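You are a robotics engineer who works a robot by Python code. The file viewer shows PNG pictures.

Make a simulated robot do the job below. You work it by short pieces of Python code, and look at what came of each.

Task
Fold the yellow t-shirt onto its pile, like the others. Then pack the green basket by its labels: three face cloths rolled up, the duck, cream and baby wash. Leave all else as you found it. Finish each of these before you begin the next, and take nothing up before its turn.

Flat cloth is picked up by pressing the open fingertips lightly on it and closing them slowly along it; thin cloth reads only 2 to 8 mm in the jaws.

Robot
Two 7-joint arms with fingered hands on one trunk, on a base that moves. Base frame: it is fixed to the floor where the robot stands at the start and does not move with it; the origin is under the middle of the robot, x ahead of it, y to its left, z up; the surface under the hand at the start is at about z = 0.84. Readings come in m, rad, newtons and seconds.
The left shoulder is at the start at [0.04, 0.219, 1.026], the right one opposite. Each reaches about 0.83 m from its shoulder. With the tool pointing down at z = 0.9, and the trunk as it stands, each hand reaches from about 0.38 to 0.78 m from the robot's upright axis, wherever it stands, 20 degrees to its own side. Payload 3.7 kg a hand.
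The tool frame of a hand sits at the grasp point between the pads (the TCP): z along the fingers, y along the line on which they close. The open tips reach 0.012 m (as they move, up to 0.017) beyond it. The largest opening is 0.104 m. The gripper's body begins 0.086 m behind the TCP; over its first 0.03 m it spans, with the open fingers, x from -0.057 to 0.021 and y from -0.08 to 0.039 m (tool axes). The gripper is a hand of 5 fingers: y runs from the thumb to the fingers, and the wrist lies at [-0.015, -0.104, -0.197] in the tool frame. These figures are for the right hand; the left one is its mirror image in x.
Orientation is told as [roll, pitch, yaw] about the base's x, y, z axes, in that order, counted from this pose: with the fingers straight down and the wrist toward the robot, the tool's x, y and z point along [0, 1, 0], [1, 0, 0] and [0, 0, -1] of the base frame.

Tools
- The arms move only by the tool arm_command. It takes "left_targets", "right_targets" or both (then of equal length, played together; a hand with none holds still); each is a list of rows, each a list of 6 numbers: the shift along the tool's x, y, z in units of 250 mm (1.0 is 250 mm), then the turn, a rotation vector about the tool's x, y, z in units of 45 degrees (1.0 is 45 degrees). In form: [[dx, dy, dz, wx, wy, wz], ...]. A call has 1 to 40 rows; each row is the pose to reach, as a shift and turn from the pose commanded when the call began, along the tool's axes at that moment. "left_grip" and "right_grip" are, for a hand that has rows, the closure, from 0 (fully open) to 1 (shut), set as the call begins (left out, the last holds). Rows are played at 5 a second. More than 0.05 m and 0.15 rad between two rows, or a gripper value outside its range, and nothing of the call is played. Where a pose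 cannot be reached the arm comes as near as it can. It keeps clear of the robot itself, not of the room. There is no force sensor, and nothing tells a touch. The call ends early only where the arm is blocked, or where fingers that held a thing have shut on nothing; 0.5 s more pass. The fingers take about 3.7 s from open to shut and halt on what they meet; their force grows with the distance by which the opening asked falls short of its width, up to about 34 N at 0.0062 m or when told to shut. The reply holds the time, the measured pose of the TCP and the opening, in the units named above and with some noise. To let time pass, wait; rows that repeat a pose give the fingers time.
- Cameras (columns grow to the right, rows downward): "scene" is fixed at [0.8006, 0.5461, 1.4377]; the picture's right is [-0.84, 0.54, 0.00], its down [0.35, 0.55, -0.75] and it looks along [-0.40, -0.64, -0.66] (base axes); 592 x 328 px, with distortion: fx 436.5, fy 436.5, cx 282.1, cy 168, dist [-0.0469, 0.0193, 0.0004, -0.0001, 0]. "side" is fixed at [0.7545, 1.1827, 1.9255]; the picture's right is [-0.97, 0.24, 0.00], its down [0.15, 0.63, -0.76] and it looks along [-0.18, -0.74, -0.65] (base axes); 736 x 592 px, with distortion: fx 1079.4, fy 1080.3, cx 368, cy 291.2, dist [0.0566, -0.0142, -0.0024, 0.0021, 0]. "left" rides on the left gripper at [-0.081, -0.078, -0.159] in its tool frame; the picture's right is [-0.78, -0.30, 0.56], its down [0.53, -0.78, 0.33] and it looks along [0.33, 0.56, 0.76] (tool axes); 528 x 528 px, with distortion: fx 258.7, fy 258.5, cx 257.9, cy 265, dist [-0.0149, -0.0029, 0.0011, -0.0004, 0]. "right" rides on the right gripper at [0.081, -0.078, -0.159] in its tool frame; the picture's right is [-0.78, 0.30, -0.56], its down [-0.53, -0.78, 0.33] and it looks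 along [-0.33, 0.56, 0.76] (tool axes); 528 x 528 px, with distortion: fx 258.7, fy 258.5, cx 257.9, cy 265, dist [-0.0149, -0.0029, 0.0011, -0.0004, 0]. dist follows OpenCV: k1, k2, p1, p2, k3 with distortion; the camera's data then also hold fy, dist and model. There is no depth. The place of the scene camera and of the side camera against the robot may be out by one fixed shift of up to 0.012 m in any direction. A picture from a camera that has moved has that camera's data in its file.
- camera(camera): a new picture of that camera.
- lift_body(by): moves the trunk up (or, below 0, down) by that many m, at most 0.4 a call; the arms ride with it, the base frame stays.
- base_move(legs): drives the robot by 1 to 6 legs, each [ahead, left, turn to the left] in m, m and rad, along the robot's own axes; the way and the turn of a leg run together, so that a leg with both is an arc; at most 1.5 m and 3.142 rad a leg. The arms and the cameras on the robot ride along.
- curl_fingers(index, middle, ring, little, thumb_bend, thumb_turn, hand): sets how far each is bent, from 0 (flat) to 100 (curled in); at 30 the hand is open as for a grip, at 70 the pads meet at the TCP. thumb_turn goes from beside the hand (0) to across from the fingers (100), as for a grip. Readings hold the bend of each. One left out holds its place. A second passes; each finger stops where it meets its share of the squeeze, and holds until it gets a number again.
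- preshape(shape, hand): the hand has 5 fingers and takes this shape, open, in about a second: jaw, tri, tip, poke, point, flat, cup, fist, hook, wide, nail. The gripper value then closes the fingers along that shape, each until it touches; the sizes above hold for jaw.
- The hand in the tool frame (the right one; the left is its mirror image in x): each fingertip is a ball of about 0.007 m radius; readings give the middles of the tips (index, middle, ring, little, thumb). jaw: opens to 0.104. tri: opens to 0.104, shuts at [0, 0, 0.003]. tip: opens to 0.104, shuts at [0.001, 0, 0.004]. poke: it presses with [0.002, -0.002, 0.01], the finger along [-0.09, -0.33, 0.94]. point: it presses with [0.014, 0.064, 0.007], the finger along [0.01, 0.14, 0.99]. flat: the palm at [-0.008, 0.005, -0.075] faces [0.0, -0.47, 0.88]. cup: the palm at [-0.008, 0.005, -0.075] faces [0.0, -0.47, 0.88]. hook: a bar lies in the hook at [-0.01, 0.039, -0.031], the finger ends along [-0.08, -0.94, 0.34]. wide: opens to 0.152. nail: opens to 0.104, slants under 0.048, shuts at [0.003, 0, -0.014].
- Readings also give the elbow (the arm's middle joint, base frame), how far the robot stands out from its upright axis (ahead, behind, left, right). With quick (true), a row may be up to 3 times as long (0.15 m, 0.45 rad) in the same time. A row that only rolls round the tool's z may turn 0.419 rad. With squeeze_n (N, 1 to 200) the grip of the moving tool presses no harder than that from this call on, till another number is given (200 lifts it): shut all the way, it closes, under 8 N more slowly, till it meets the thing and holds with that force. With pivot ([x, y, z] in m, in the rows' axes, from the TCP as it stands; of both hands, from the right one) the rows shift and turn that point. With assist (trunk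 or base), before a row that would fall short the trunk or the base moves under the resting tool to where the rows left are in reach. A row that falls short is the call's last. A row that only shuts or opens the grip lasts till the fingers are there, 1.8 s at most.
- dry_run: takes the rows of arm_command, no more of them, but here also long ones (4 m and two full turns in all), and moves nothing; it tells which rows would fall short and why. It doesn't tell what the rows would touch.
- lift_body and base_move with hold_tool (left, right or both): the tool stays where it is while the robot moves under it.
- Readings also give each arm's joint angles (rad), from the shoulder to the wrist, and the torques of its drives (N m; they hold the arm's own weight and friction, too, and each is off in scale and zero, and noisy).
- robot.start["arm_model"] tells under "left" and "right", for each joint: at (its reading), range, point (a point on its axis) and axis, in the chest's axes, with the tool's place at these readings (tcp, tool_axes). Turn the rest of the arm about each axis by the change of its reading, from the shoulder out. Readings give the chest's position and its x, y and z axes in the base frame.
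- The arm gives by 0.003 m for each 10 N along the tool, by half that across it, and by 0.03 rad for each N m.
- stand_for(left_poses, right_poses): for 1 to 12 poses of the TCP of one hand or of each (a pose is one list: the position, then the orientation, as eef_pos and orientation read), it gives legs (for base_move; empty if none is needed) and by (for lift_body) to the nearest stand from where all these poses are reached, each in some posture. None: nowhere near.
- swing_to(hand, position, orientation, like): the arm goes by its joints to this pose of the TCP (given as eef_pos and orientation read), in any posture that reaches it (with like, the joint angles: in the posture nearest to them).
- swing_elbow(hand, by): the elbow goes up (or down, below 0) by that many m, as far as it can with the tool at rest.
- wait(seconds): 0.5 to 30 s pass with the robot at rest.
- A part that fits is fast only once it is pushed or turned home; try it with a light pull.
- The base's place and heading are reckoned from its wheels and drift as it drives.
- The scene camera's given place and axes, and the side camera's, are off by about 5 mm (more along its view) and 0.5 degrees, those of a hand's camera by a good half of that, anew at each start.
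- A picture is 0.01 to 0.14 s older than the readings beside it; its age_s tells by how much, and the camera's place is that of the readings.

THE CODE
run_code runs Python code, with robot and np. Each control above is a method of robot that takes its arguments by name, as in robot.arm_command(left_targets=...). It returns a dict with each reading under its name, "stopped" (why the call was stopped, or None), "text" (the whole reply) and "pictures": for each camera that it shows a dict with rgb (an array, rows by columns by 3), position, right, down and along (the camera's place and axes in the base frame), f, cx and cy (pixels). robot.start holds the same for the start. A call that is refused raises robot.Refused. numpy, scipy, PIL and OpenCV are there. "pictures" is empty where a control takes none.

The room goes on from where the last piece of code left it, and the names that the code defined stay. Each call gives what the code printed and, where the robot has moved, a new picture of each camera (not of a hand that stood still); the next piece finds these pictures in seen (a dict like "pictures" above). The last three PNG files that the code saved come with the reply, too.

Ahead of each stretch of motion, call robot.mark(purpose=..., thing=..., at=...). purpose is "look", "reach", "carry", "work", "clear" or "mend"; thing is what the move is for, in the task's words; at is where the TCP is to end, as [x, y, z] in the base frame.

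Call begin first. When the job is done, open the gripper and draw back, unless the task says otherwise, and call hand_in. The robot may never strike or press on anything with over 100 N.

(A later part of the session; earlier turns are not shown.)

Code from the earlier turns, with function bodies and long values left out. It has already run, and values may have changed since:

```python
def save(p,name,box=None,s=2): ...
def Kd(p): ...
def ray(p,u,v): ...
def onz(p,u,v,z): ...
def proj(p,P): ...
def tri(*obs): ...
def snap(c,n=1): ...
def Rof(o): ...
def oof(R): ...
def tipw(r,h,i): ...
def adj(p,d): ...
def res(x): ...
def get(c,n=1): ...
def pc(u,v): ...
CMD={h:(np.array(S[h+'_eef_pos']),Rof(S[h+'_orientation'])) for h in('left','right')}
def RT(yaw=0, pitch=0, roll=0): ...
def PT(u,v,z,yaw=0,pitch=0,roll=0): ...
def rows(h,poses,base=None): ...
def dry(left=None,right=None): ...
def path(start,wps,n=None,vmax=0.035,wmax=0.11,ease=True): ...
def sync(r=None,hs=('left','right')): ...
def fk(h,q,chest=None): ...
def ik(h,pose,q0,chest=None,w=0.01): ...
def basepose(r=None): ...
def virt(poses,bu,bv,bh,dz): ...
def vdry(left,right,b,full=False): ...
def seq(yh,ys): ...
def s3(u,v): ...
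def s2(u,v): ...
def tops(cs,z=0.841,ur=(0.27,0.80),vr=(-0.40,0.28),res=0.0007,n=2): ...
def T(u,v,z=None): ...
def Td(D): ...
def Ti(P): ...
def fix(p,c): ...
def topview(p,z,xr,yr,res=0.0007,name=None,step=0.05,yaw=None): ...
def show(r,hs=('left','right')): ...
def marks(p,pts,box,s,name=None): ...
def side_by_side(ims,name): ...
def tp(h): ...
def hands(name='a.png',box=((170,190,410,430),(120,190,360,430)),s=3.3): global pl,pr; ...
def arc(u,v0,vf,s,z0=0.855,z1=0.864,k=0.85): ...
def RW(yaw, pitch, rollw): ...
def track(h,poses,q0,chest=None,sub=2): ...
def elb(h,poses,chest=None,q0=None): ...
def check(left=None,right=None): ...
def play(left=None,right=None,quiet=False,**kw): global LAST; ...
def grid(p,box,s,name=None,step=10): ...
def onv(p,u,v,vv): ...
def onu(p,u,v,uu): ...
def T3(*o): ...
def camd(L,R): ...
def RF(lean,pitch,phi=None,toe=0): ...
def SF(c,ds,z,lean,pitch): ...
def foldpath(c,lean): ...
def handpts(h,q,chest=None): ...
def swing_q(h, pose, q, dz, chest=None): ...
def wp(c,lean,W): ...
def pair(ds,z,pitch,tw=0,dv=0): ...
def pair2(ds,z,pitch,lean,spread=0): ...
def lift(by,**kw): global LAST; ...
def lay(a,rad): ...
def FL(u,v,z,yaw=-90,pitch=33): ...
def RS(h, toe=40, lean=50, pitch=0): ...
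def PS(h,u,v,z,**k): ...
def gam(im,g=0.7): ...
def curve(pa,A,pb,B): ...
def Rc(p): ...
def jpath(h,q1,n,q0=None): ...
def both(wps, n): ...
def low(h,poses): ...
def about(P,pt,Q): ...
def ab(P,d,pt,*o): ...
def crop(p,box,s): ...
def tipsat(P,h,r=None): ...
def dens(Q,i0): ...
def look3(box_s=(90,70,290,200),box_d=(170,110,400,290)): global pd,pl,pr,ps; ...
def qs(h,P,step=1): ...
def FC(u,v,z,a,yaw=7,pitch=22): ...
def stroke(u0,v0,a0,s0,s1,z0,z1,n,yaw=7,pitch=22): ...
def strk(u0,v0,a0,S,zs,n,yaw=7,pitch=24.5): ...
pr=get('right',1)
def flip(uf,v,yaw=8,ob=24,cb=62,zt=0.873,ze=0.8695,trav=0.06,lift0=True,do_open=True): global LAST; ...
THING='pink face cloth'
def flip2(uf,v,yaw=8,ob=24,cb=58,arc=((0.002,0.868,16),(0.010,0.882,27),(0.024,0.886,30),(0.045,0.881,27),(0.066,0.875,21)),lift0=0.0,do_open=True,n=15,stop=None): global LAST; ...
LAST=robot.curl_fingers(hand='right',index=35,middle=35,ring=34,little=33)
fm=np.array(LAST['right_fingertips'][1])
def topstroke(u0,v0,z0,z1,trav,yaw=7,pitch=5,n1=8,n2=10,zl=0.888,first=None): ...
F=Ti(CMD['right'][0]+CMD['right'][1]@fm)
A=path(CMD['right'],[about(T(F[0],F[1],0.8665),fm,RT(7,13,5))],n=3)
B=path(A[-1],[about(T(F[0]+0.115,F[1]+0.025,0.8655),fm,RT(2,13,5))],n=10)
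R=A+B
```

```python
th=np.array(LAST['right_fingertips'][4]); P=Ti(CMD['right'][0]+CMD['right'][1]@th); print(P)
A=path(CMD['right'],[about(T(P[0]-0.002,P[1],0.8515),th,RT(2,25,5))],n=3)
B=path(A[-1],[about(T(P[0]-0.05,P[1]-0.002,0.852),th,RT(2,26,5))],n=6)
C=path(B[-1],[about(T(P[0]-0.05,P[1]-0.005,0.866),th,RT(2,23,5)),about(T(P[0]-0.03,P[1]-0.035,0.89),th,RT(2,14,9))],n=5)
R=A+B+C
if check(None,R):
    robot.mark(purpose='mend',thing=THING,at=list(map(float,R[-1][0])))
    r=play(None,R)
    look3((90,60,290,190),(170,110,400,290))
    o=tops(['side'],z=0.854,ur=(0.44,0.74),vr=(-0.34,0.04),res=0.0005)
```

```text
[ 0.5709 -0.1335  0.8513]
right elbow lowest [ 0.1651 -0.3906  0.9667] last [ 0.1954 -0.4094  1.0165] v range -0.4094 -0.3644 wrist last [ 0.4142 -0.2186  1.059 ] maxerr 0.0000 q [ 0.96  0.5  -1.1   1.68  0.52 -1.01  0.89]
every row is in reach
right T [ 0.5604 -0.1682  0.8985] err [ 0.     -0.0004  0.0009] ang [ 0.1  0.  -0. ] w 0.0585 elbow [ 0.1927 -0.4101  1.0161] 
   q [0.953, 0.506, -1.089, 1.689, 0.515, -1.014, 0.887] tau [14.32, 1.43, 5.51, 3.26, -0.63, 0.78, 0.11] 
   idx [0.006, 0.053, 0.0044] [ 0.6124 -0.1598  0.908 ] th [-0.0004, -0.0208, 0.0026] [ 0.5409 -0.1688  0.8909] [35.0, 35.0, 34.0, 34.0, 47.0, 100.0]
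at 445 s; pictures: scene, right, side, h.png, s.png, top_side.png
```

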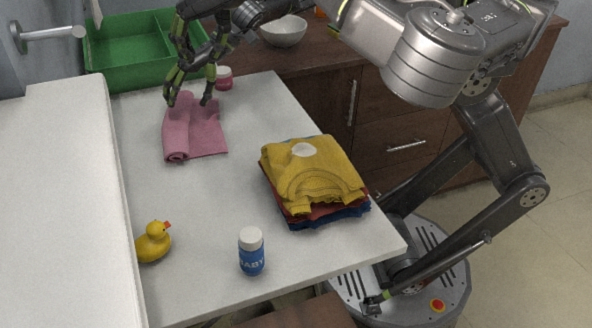

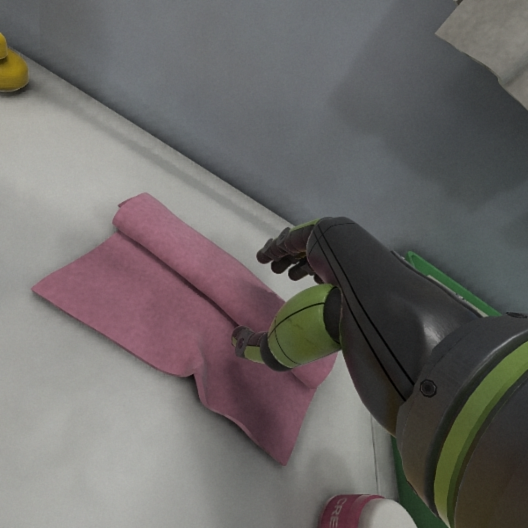

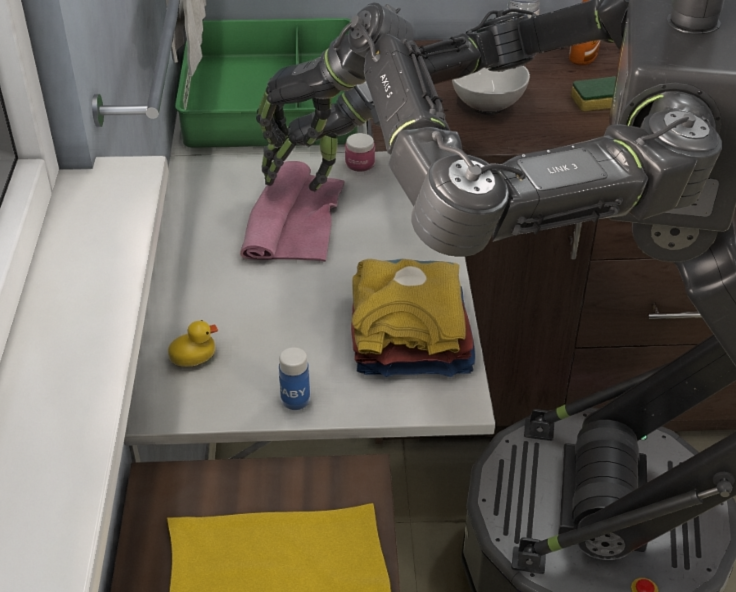

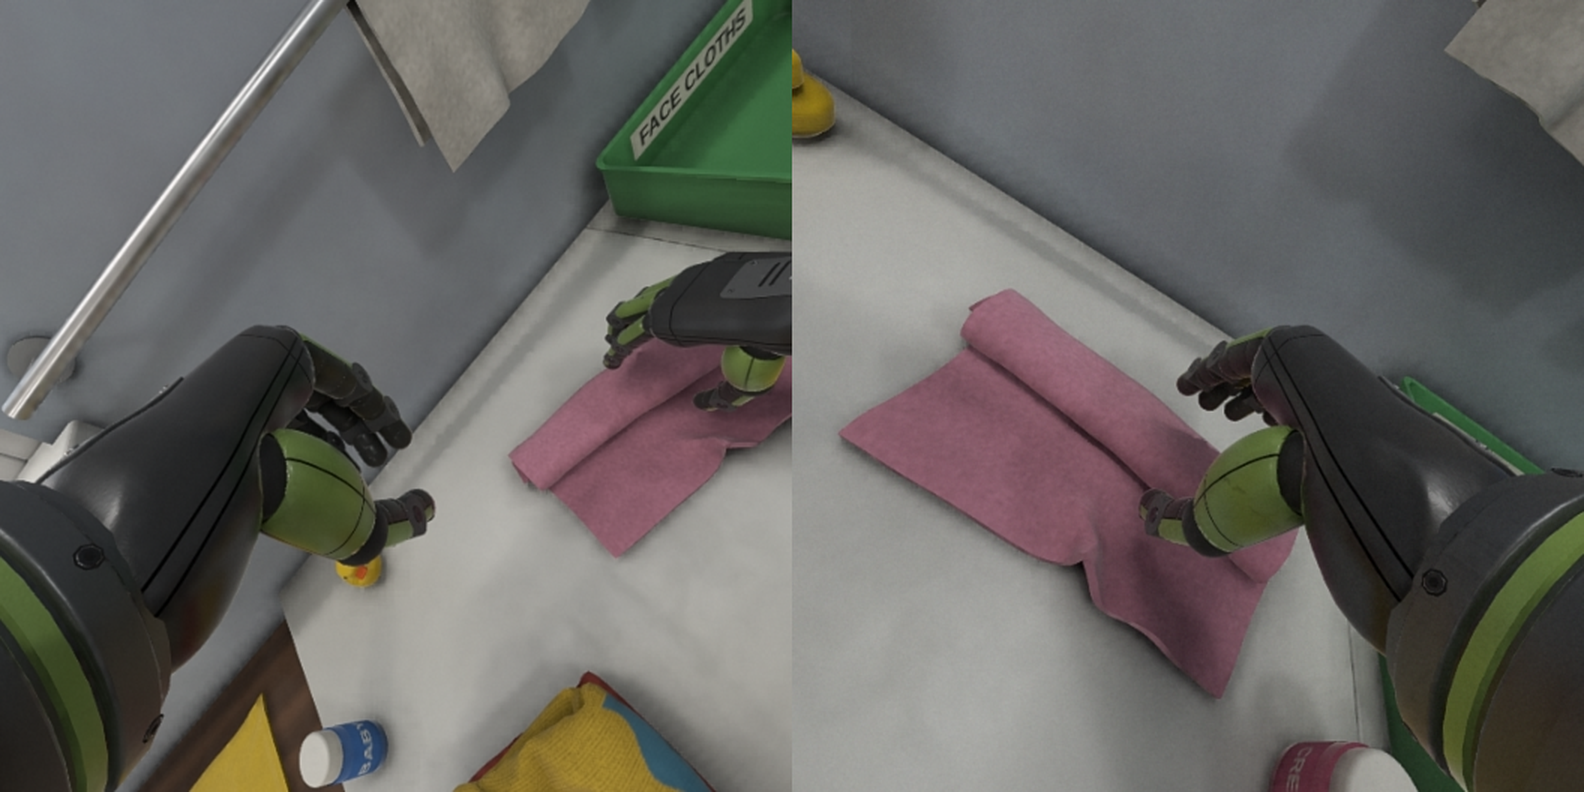

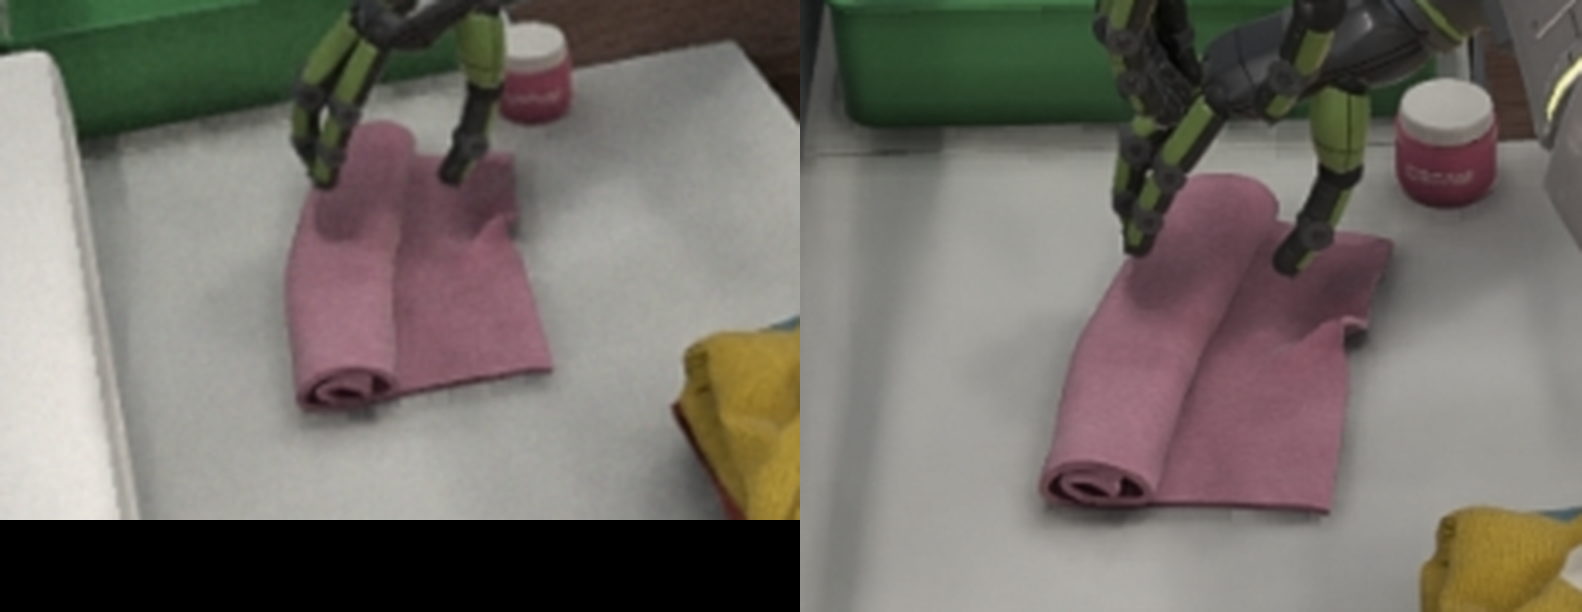

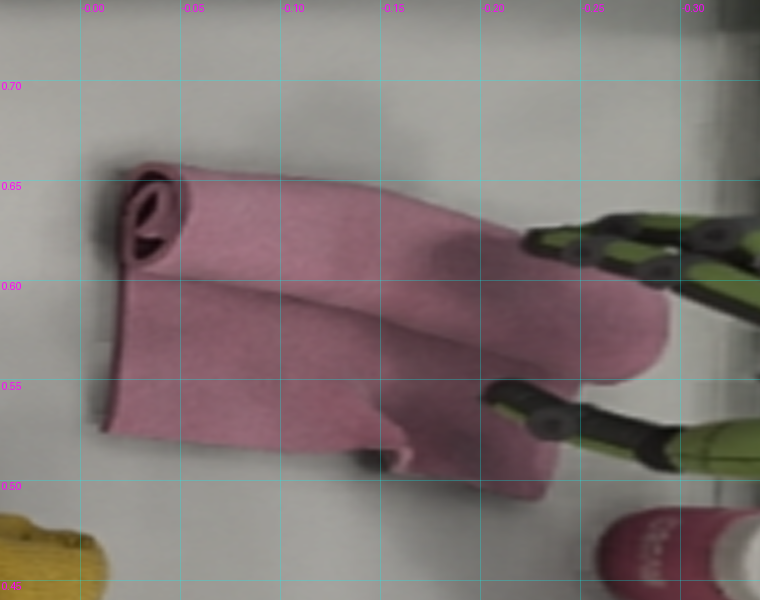

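```python
TH={'left':np.array([-0.003,-0.0205,0.0027]),'right':np.array([-0.0004,-0.0208,0.0026])}
SG={'left':-1,'right':1}; DZ={'left':0.001,'right':0.0}
def FM(h,cb): return np.array([-SG[h]*0.011,0.007+(70-cb)*0.0013,0.004])
def straddle(h,uf,v,ax,toe=15,lean=14,dz=0,back=0.008,pitch=0):
    c,s=np.cos(np.radians(ax)),np.sin(np.radians(ax))
    return about(T(uf-back*c,v-back*s,0.8545+DZ[h]+dz),TH[h],RT(ax+SG[h]*toe,pitch,SG[h]*lean))
def turn(h,P,ax,arc,cb,toe=15,lean=14):
    c,s=np.cos(np.radians(ax)),np.sin(np.radians(ax)); t0=Ti(P[0]+P[1]@TH[h])
    return [about(T(t0[0]-d*c,t0[1]-d*s,t0[2]+dz),TH[h],RT(ax+SG[h]*toe,p,SG[h]*lean*(1-0.4*p/36))) for d,dz,p in arc]
SL=(0.598,-0.072,-7); SR=(0.567,-0.195,-16)
L=path(CMD['left'],[PT(0.585,-0.03,1.0,-22,6,-8),straddle('left',*SL,dz=0.04,pitch=3),straddle('left',*SL)],n=14)
R=path(CMD['right'],[straddle('right',*SR,dz=0.032,pitch=4),straddle('right',*SR)],n=14)
print(camd(L,R)); check(L,R)
ARC=((0.0,0.001,17),(0.007,0.002,36),(0.025,0.002,35),(0.045,0.002,29))
L2=path(L[-1],turn('left',L[-1],SL[2],ARC,63),n=13); R2=path(R[-1],turn('right',R[-1],SR[2],ARC,63),n=13)
print(camd(L2,R2)); elb('left',L+L2); elb('right',R+R2)
for h,Q in (('left',L2),('right',R2)): print([Ti(p+q@FM(h,63)).round(3).tolist() for p,q in Q[::2]])
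```

```text
[0.21 0.2  0.18 0.17 0.16 0.14 0.13 0.11 0.09 0.08 0.08 0.07 0.07 0.07]
left elbow lowest [0.3893 0.27   1.096 ] last [0.3893 0.27   1.096 ] v range 0.27 0.3474 wrist last [0.5369 0.0215 1.0451] maxerr 0.0000 q [ 1.29  0.49 -1.55  1.35  1.   -0.8   0.97]
right elbow lowest [ 0.1969 -0.4094  1.0175] last [ 0.2168 -0.393   1.0266] v range -0.4096 -0.393 wrist last [ 0.4745 -0.2538  1.0448] maxerr 0.0001 q [ 1.02  0.43 -1.09  1.36  0.84 -1.01  0.7 ]
every row is in reach
[0.07 0.07 0.07 0.07 0.07 0.07 0.07 0.07 0.07 0.07 0.07 0.07 0.07]
left elbow lowest [0.3383 0.3162 1.0135] last [0.3403 0.327  1.025 ] v range 0.27 0.3474 wrist last [0.4091 0.0442 0.9866] maxerr 0.0000 q [ 0.96  0.65 -1.42  1.83 -0.08 -0.89  1.51]
right elbow lowest [ 0.1213 -0.4049  0.9473] last [ 0.1256 -0.4144  0.9578] v range -0.4144 -0.393 wrist last [ 0.3477 -0.2247  0.9862] maxerr 0.0001 q [ 0.63  0.57 -0.99  1.84  0.01 -0.83  1.07]
[[0.629, -0.072, 0.853], [0.629, -0.072, 0.858], [0.629, -0.072, 0.863], [0.627, -0.071, 0.869], [0.622, -0.07, 0.875], [0.599, -0.067, 0.876], [0.582, -0.066, 0.872]]
[[0.596, -0.203, 0.853], [0.596, -0.204, 0.857], [0.596, -0.204, 0.863], [0.593, -0.203, 0.869], [0.588, -0.202, 0.874], [0.566, -0.196, 0.875], [0.55, -0.191, 0.872]]
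at 445 s; pictures: scene, side
```

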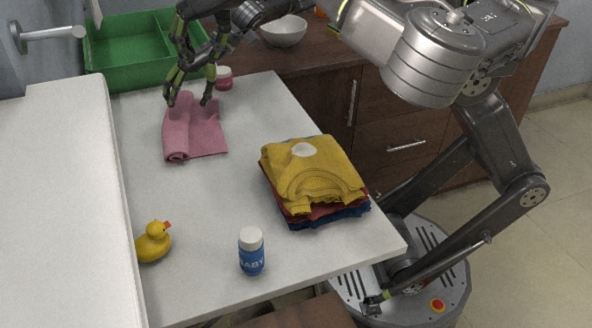

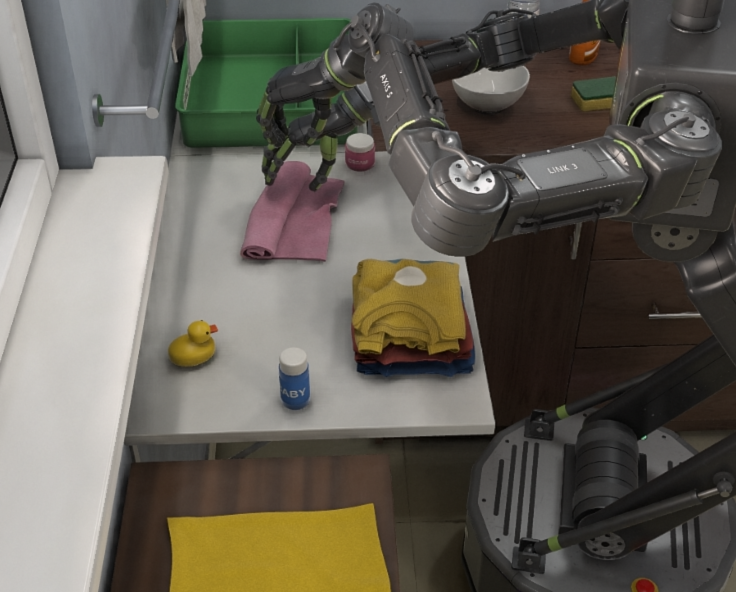

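```python
SL=(0.599,-0.066,-7); SR=(0.567,-0.196,-16); TOE={'left':15,'right':23}
L=path(CMD['left'],[PT(0.585,-0.03,1.0,-22,6,-8),straddle('left',*SL,dz=0.04,pitch=3),straddle('left',*SL)],n=14)
R=path(CMD['right'],[straddle('right',*SR,toe=23,dz=0.032,pitch=4),straddle('right',*SR,toe=23)],n=14)
print(camd(L,R)); ok=check(L,R)
L2=path(L[-1],turn('left',L[-1],SL[2],ARC,63),n=13); R2=path(R[-1],turn('right',R[-1],SR[2],ARC,63,toe=23),n=13)
print(camd(L2,R2)); elb('left',L+L2); elb('right',R+R2)
if ok and camd(L,R).min()>=0.085:
    robot.mark(purpose='reach',thing=THING,at=list(map(float,R[-1][0])))
    LAST=robot.curl_fingers(hand='left',index=27,middle=27,ring=27,little=30)
    LAST=robot.curl_fingers(hand='right',index=26,middle=27,ring=28,little=30)
    r=play(L,R)
    robot.mark(purpose='work',thing=THING,at=list(map(float,R2[-1][0])))
    LAST=robot.curl_fingers(hand='left',index=62,middle=63,ring=63,little=63)
    LAST=robot.curl_fingers(hand='right',index=62,middle=63,ring=64,little=64)
    print(LAST['left_width'],LAST['left_bend'],LAST['right_width'],LAST['right_bend'])
    look3((90,60,290,190),(170,110,400,290))
```

```text
[0.21 0.2  0.19 0.17 0.16 0.15 0.13 0.12 0.11 0.1  0.09 0.09 0.09 0.09]
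left elbow lowest [0.3884 0.2747 1.0964] last [0.3884 0.2747 1.0964] v range 0.2747 0.3472 wrist last [0.5379 0.0275 1.0451] maxerr 0.0000 q [ 1.29  0.5  -1.55  1.36  1.   -0.8   0.96]
right elbow lowest [ 0.1969 -0.4101  1.0183] last [ 0.2204 -0.3949  1.0345] v range -0.4119 -0.3949 wrist last [ 0.4838 -0.266   1.0449] maxerr 0.0001 q [ 1.05  0.43 -1.11  1.3   0.99 -0.96  0.49]
every row is in reach
[0.09 0.09 0.09 0.09 0.1  0.1  0.1  0.1  0.1  0.1  0.1  0.09 0.09]
left elbow lowest [0.3359 0.321  1.0133] last [0.3379 0.3321 1.0252] v range 0.2747 0.3472 wrist last [0.4101 0.0502 0.9866] maxerr 0.0000 q [ 0.95  0.67 -1.41  1.84 -0.07 -0.88  1.5 ]
right elbow lowest [ 0.1148 -0.4109  0.9486] last [ 0.1197 -0.4216  0.9607] v range -0.4216 -0.3949 wrist last [ 0.3555 -0.2487  0.9862] maxerr 0.0001 q [ 0.63  0.6  -0.94  1.8   0.21 -0.68  0.85]
left T [ 0.611  -0.0699  0.8579] err [-0.0004 -0.0005  0.0005] ang [-0.  -0.1 -0.2] w 0.0666 elbow [0.3879 0.2768 1.0978] 
   q [1.3, 0.506, -1.555, 1.375, 0.997, -0.801, 0.972] tau [10.75, 0.44, 7.91, 1.48, -0.41, 0.54, -0.28] 
   idx [-0.0069, 0.061, 0.0023] [ 0.6647 -0.0997  0.8575] th [-0.003, -0.0203, 0.0025] [ 0.5908 -0.0655  0.8562] [28.0, 27.0, 27.0, 32.0, 61.0, 99.0]
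right T [ 0.5804 -0.1926  0.8577] err [ 0.0004 -0.0011  0.0006] ang [-0.1 -0.3  0.1] w 0.0688 elbow [ 0.2177 -0.397   1.0371] 
   q [1.054, 0.445, -1.121, 1.316, 0.995, -0.953, 0.504] tau [15.46, 0.7, 4.99, 3.05, -0.06, 0.84, 0.07] 
   idx [0.0075, 0.063, 0.0008] [ 0.642  -0.1774  0.859 ] th [-0.0004, -0.0208, 0.0026] [ 0.5597 -0.1949  0.855 ] [27.0, 27.0, 28.0, 30.0, 62.0, 100.0]
0.0237 [62.0, 63.0, 63.0, 63.0, 61.0, 99.0] 0.0389 [46.0, 66.0, 70.0, 60.0, 60.0, 100.0]
at 454 s; pictures: scene, right, left, side, h.png, s.png
```

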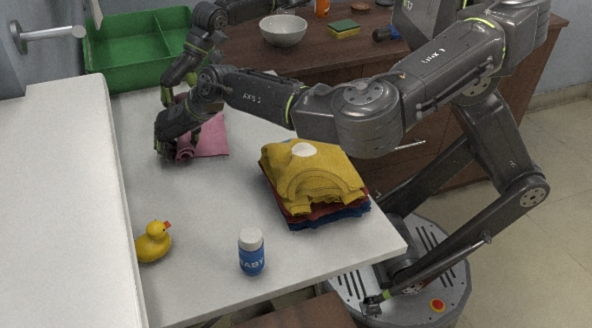

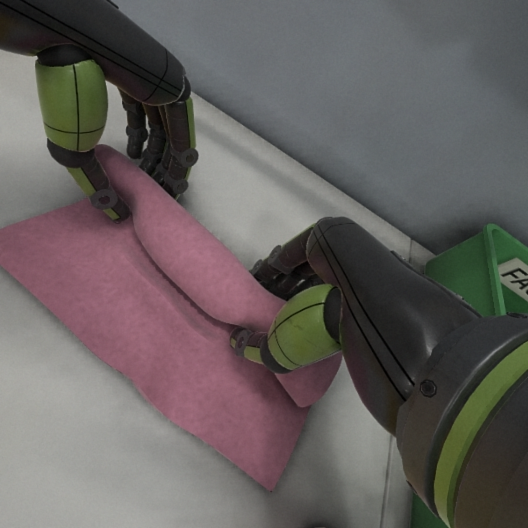

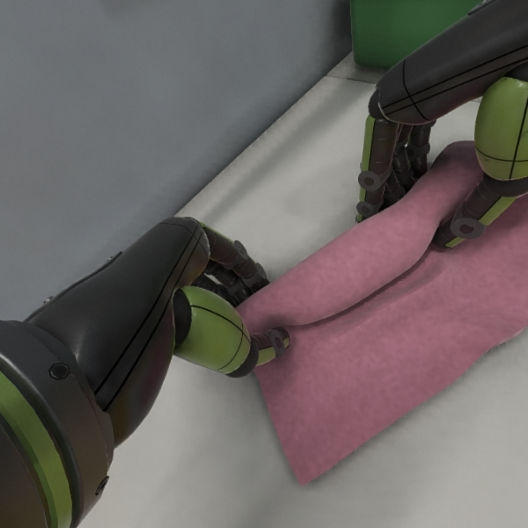

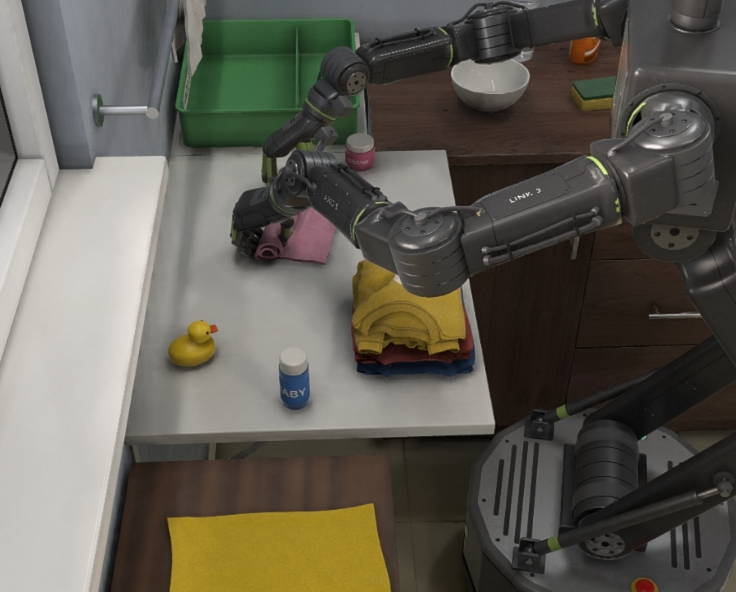

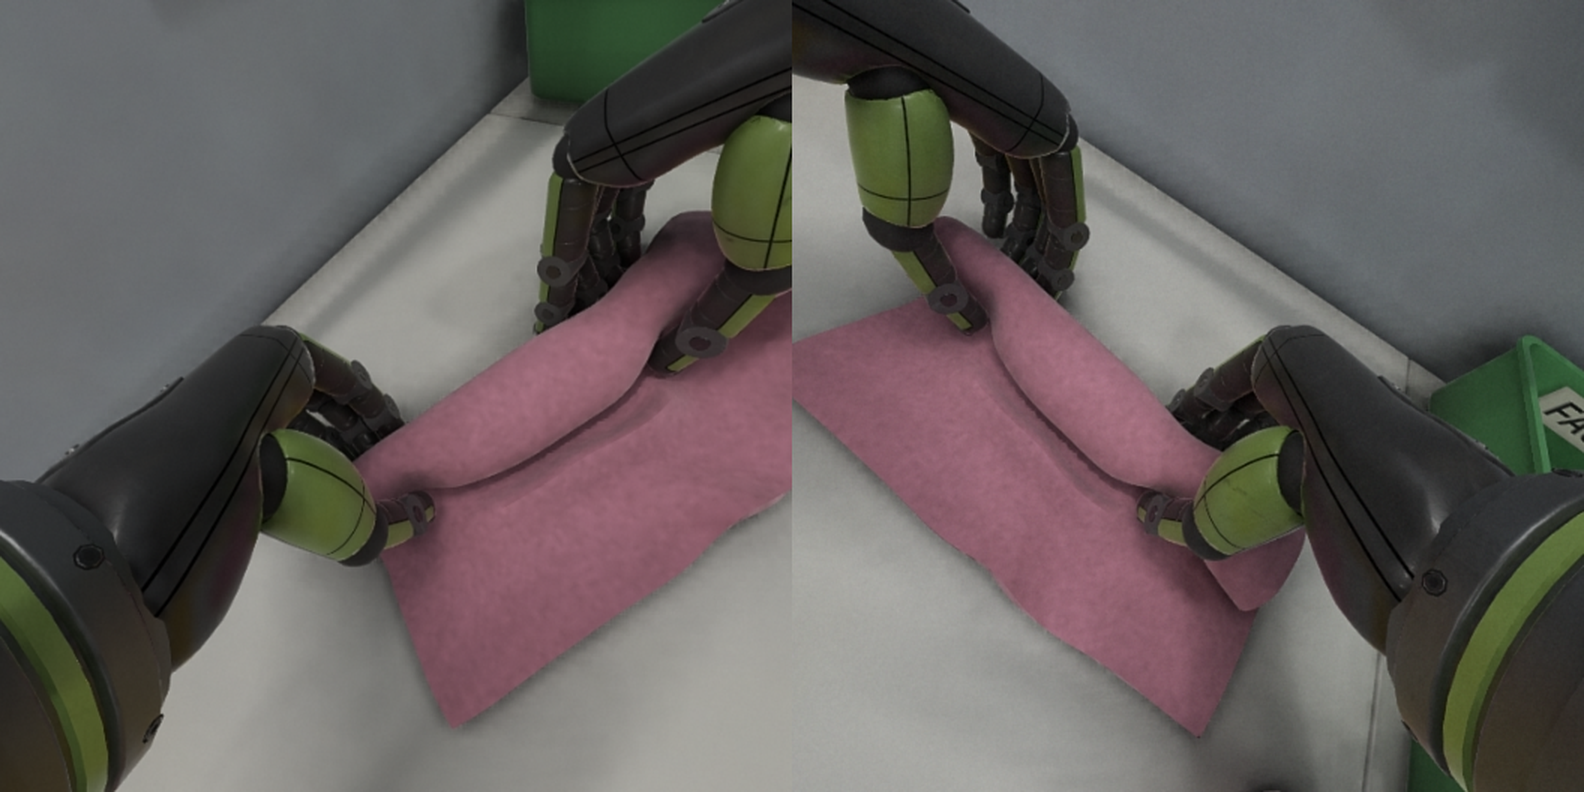

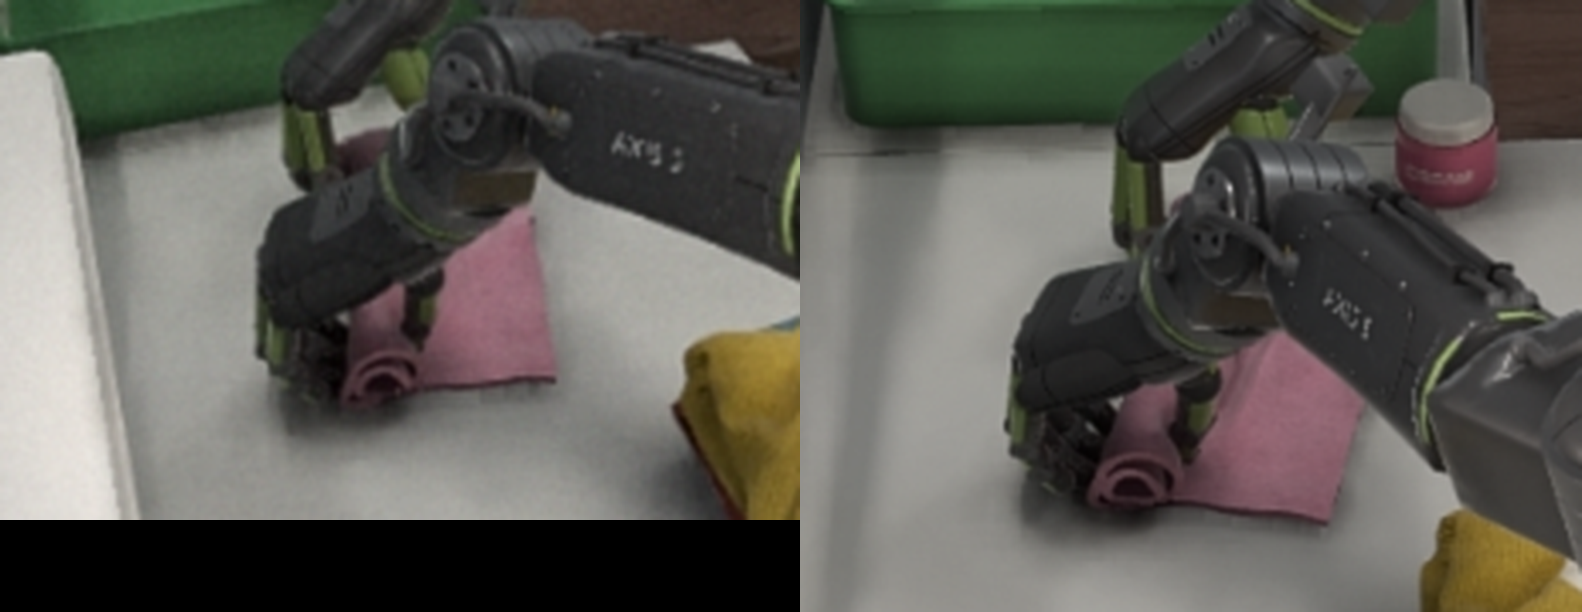

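```python
r=play(L2,R2)
look3((90,60,290,190),(170,110,400,290))
```

```text
left T [ 0.5632 -0.0627  0.8704] err [-0.0001  0.      0.0011] ang [0.3 0.2 0. ] w 0.0237 elbow [0.3373 0.3333 1.026 ] 
   q [0.953, 0.665, -1.407, 1.843, -0.061, -0.885, 1.491] tau [7.94, 1.94, 7.05, 3.1, -1.11, 0.31, -0.24] 
   idx [-0.0064, 0.0174, 0.004] [ 0.5761 -0.0754  0.8762] th [-0.0023, -0.0202, 0.0027] [ 0.5468 -0.0589  0.8587] [62.0, 63.0, 63.0, 63.0, 61.0, 100.0]
right T [ 0.5329 -0.1802  0.8699] err [ 0.0001 -0.0008  0.001 ] ang [-0.2 -0.2  0.2] w 0.0381 elbow [ 0.1174 -0.4223  0.9628] 
   q [0.627, 0.604, -0.941, 1.81, 0.208, -0.674, 0.853] tau [10.62, 1.9, 4.59, 3.69, -0.5, 1.03, 0.11] 
   idx [0.0062, 0.0318, 0.0073] [ 0.5625 -0.169   0.88  ] th [0.0006, -0.021, 0.0034] [ 0.5162 -0.1812  0.8568] [46.0, 63.0, 63.0, 64.0, 61.0, 100.0]
at 458 s; pictures: scene, right, left, side, h.png, s.png
```

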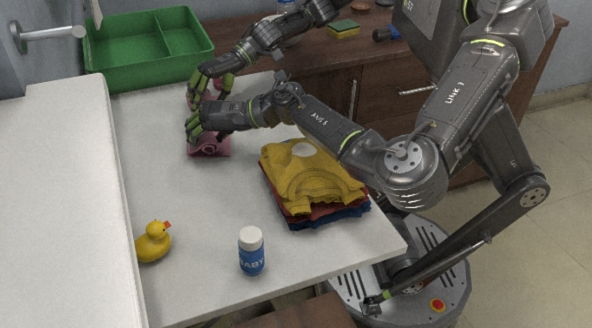

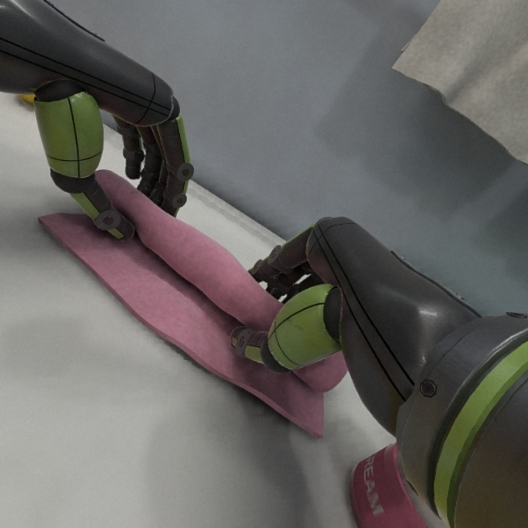

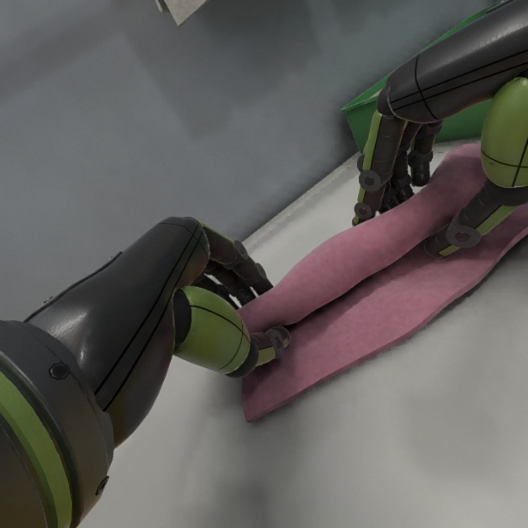

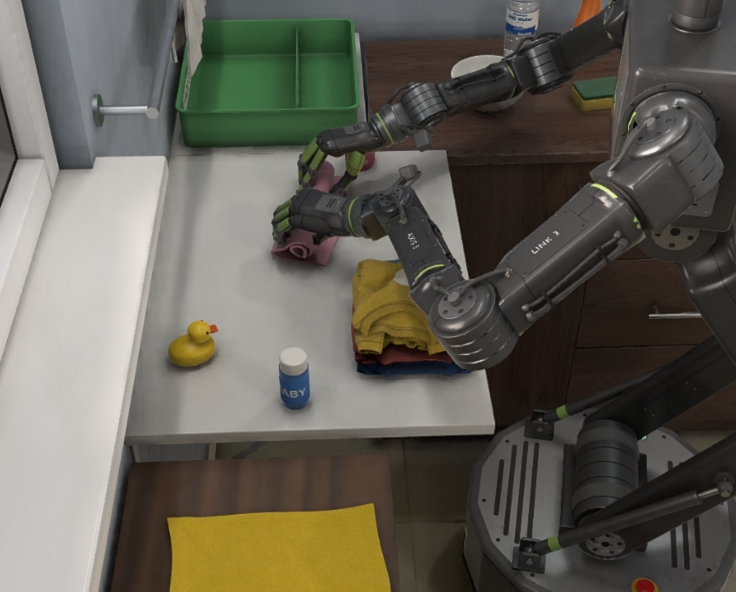

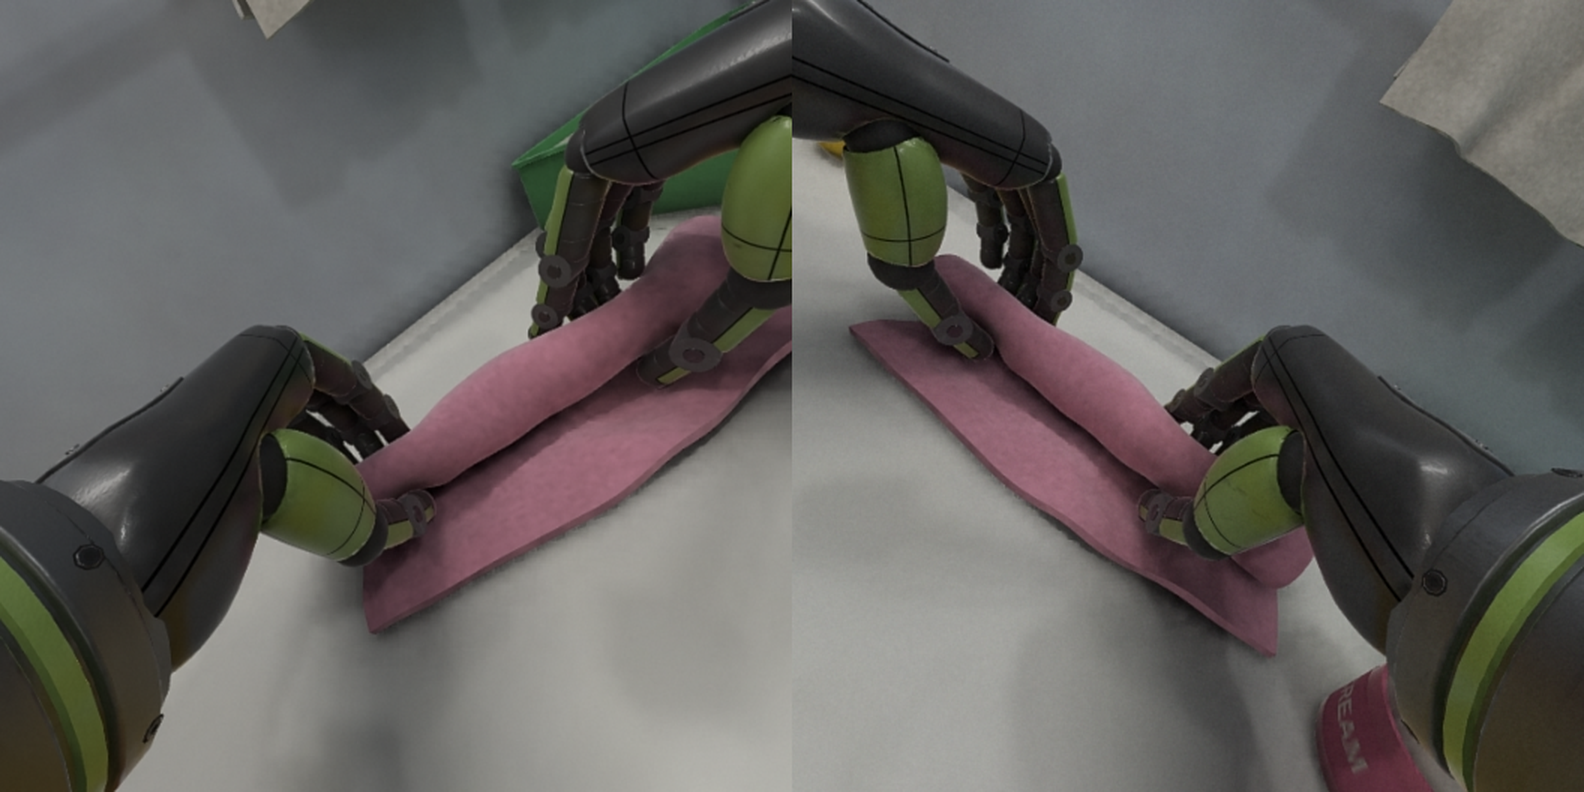

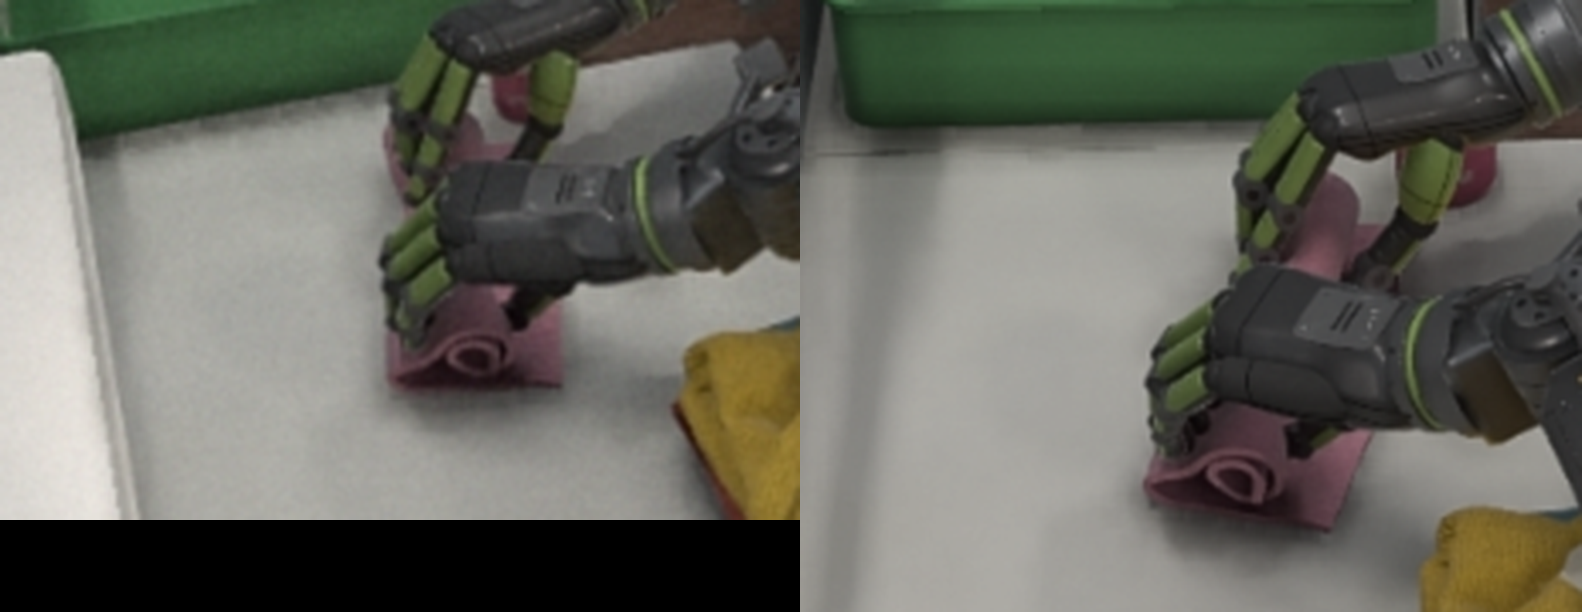

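```python
import time
AX={'left':-7,'right':-16}
def fpose(h,F,d,z,p,cb=63,lean=9.5):
    c,s=np.cos(np.radians(AX[h])),np.sin(np.radians(AX[h]))
    return about(T(F[0]-d*c,F[1]-d*s,z+DZ[h]*0.5),FM(h,cb),RT(AX[h]+SG[h]*TOE[h],p,SG[h]*lean))
FF={h:Ti(CMD[h][0]+CMD[h][1]@FM(h,63)) for h in ('left','right')}; print(FF)
W={h:path(CMD[h],[fpose(h,FF[h],-0.012,0.8725,22)],n=4) for h in FF}
for h in W: print(h,Ti(W[h][-1][0]+W[h][-1][1]@TH[h]))
robot.mark(purpose='work',thing=THING,at=list(map(float,W['right'][-1][0])))
r=play(W['left'],W['right'],quiet=True)
LAST=robot.curl_fingers(hand='left',thumb_bend=46)
LAST=robot.curl_fingers(hand='right',thumb_bend=46,index=62)
show(LAST)
look3((90,60,290,190),(170,110,400,290))
```

```text
{'left': array([ 0.5828, -0.0596,  0.8721]), 'right': array([ 0.5508, -0.1874,  0.8717])}
left [ 0.5569 -0.0604  0.8626]
right [ 0.526  -0.1849  0.8616]
left T [ 0.5751 -0.0644  0.8726] err [ 0.     -0.0003  0.0003] ang [-0.1 -0.2 -0.1] w 0.0422 elbow [0.3524 0.324  1.045 ] 
   q [1.052, 0.644, -1.426, 1.784, 0.182, -0.885, 1.389] tau [8.79, 1.81, 7.78, 3.05, -0.94, 0.33, -0.28] 
   idx [-0.0064, 0.0174, 0.004] [ 0.5884 -0.0773  0.8765] th [-0.0033, -0.0389, 0.0035] [ 0.5413 -0.0548  0.8552] [62.0, 63.0, 63.0, 63.0, 50.0, 98.0]
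right T [ 0.5444 -0.183   0.8727] err [ 0.0003 -0.0003  0.0009] ang [-0.2 -0.4  0.1] w 0.0551 elbow [ 0.1454 -0.424   0.983 ] 
   q [0.756, 0.59, -0.997, 1.751, 0.405, -0.775, 0.787] tau [12.04, 2.24, 4.74, 3.71, -0.35, 0.89, 0.03] 
   idx [0.0062, 0.0318, 0.0073] [ 0.575  -0.1717  0.8791] th [0.0, -0.0388, 0.0028] [ 0.5098 -0.1869  0.8554] [47.0, 63.0, 63.0, 64.0, 49.0, 100.0]
at 461 s; pictures: scene, right, left, side, h.png, s.png
```

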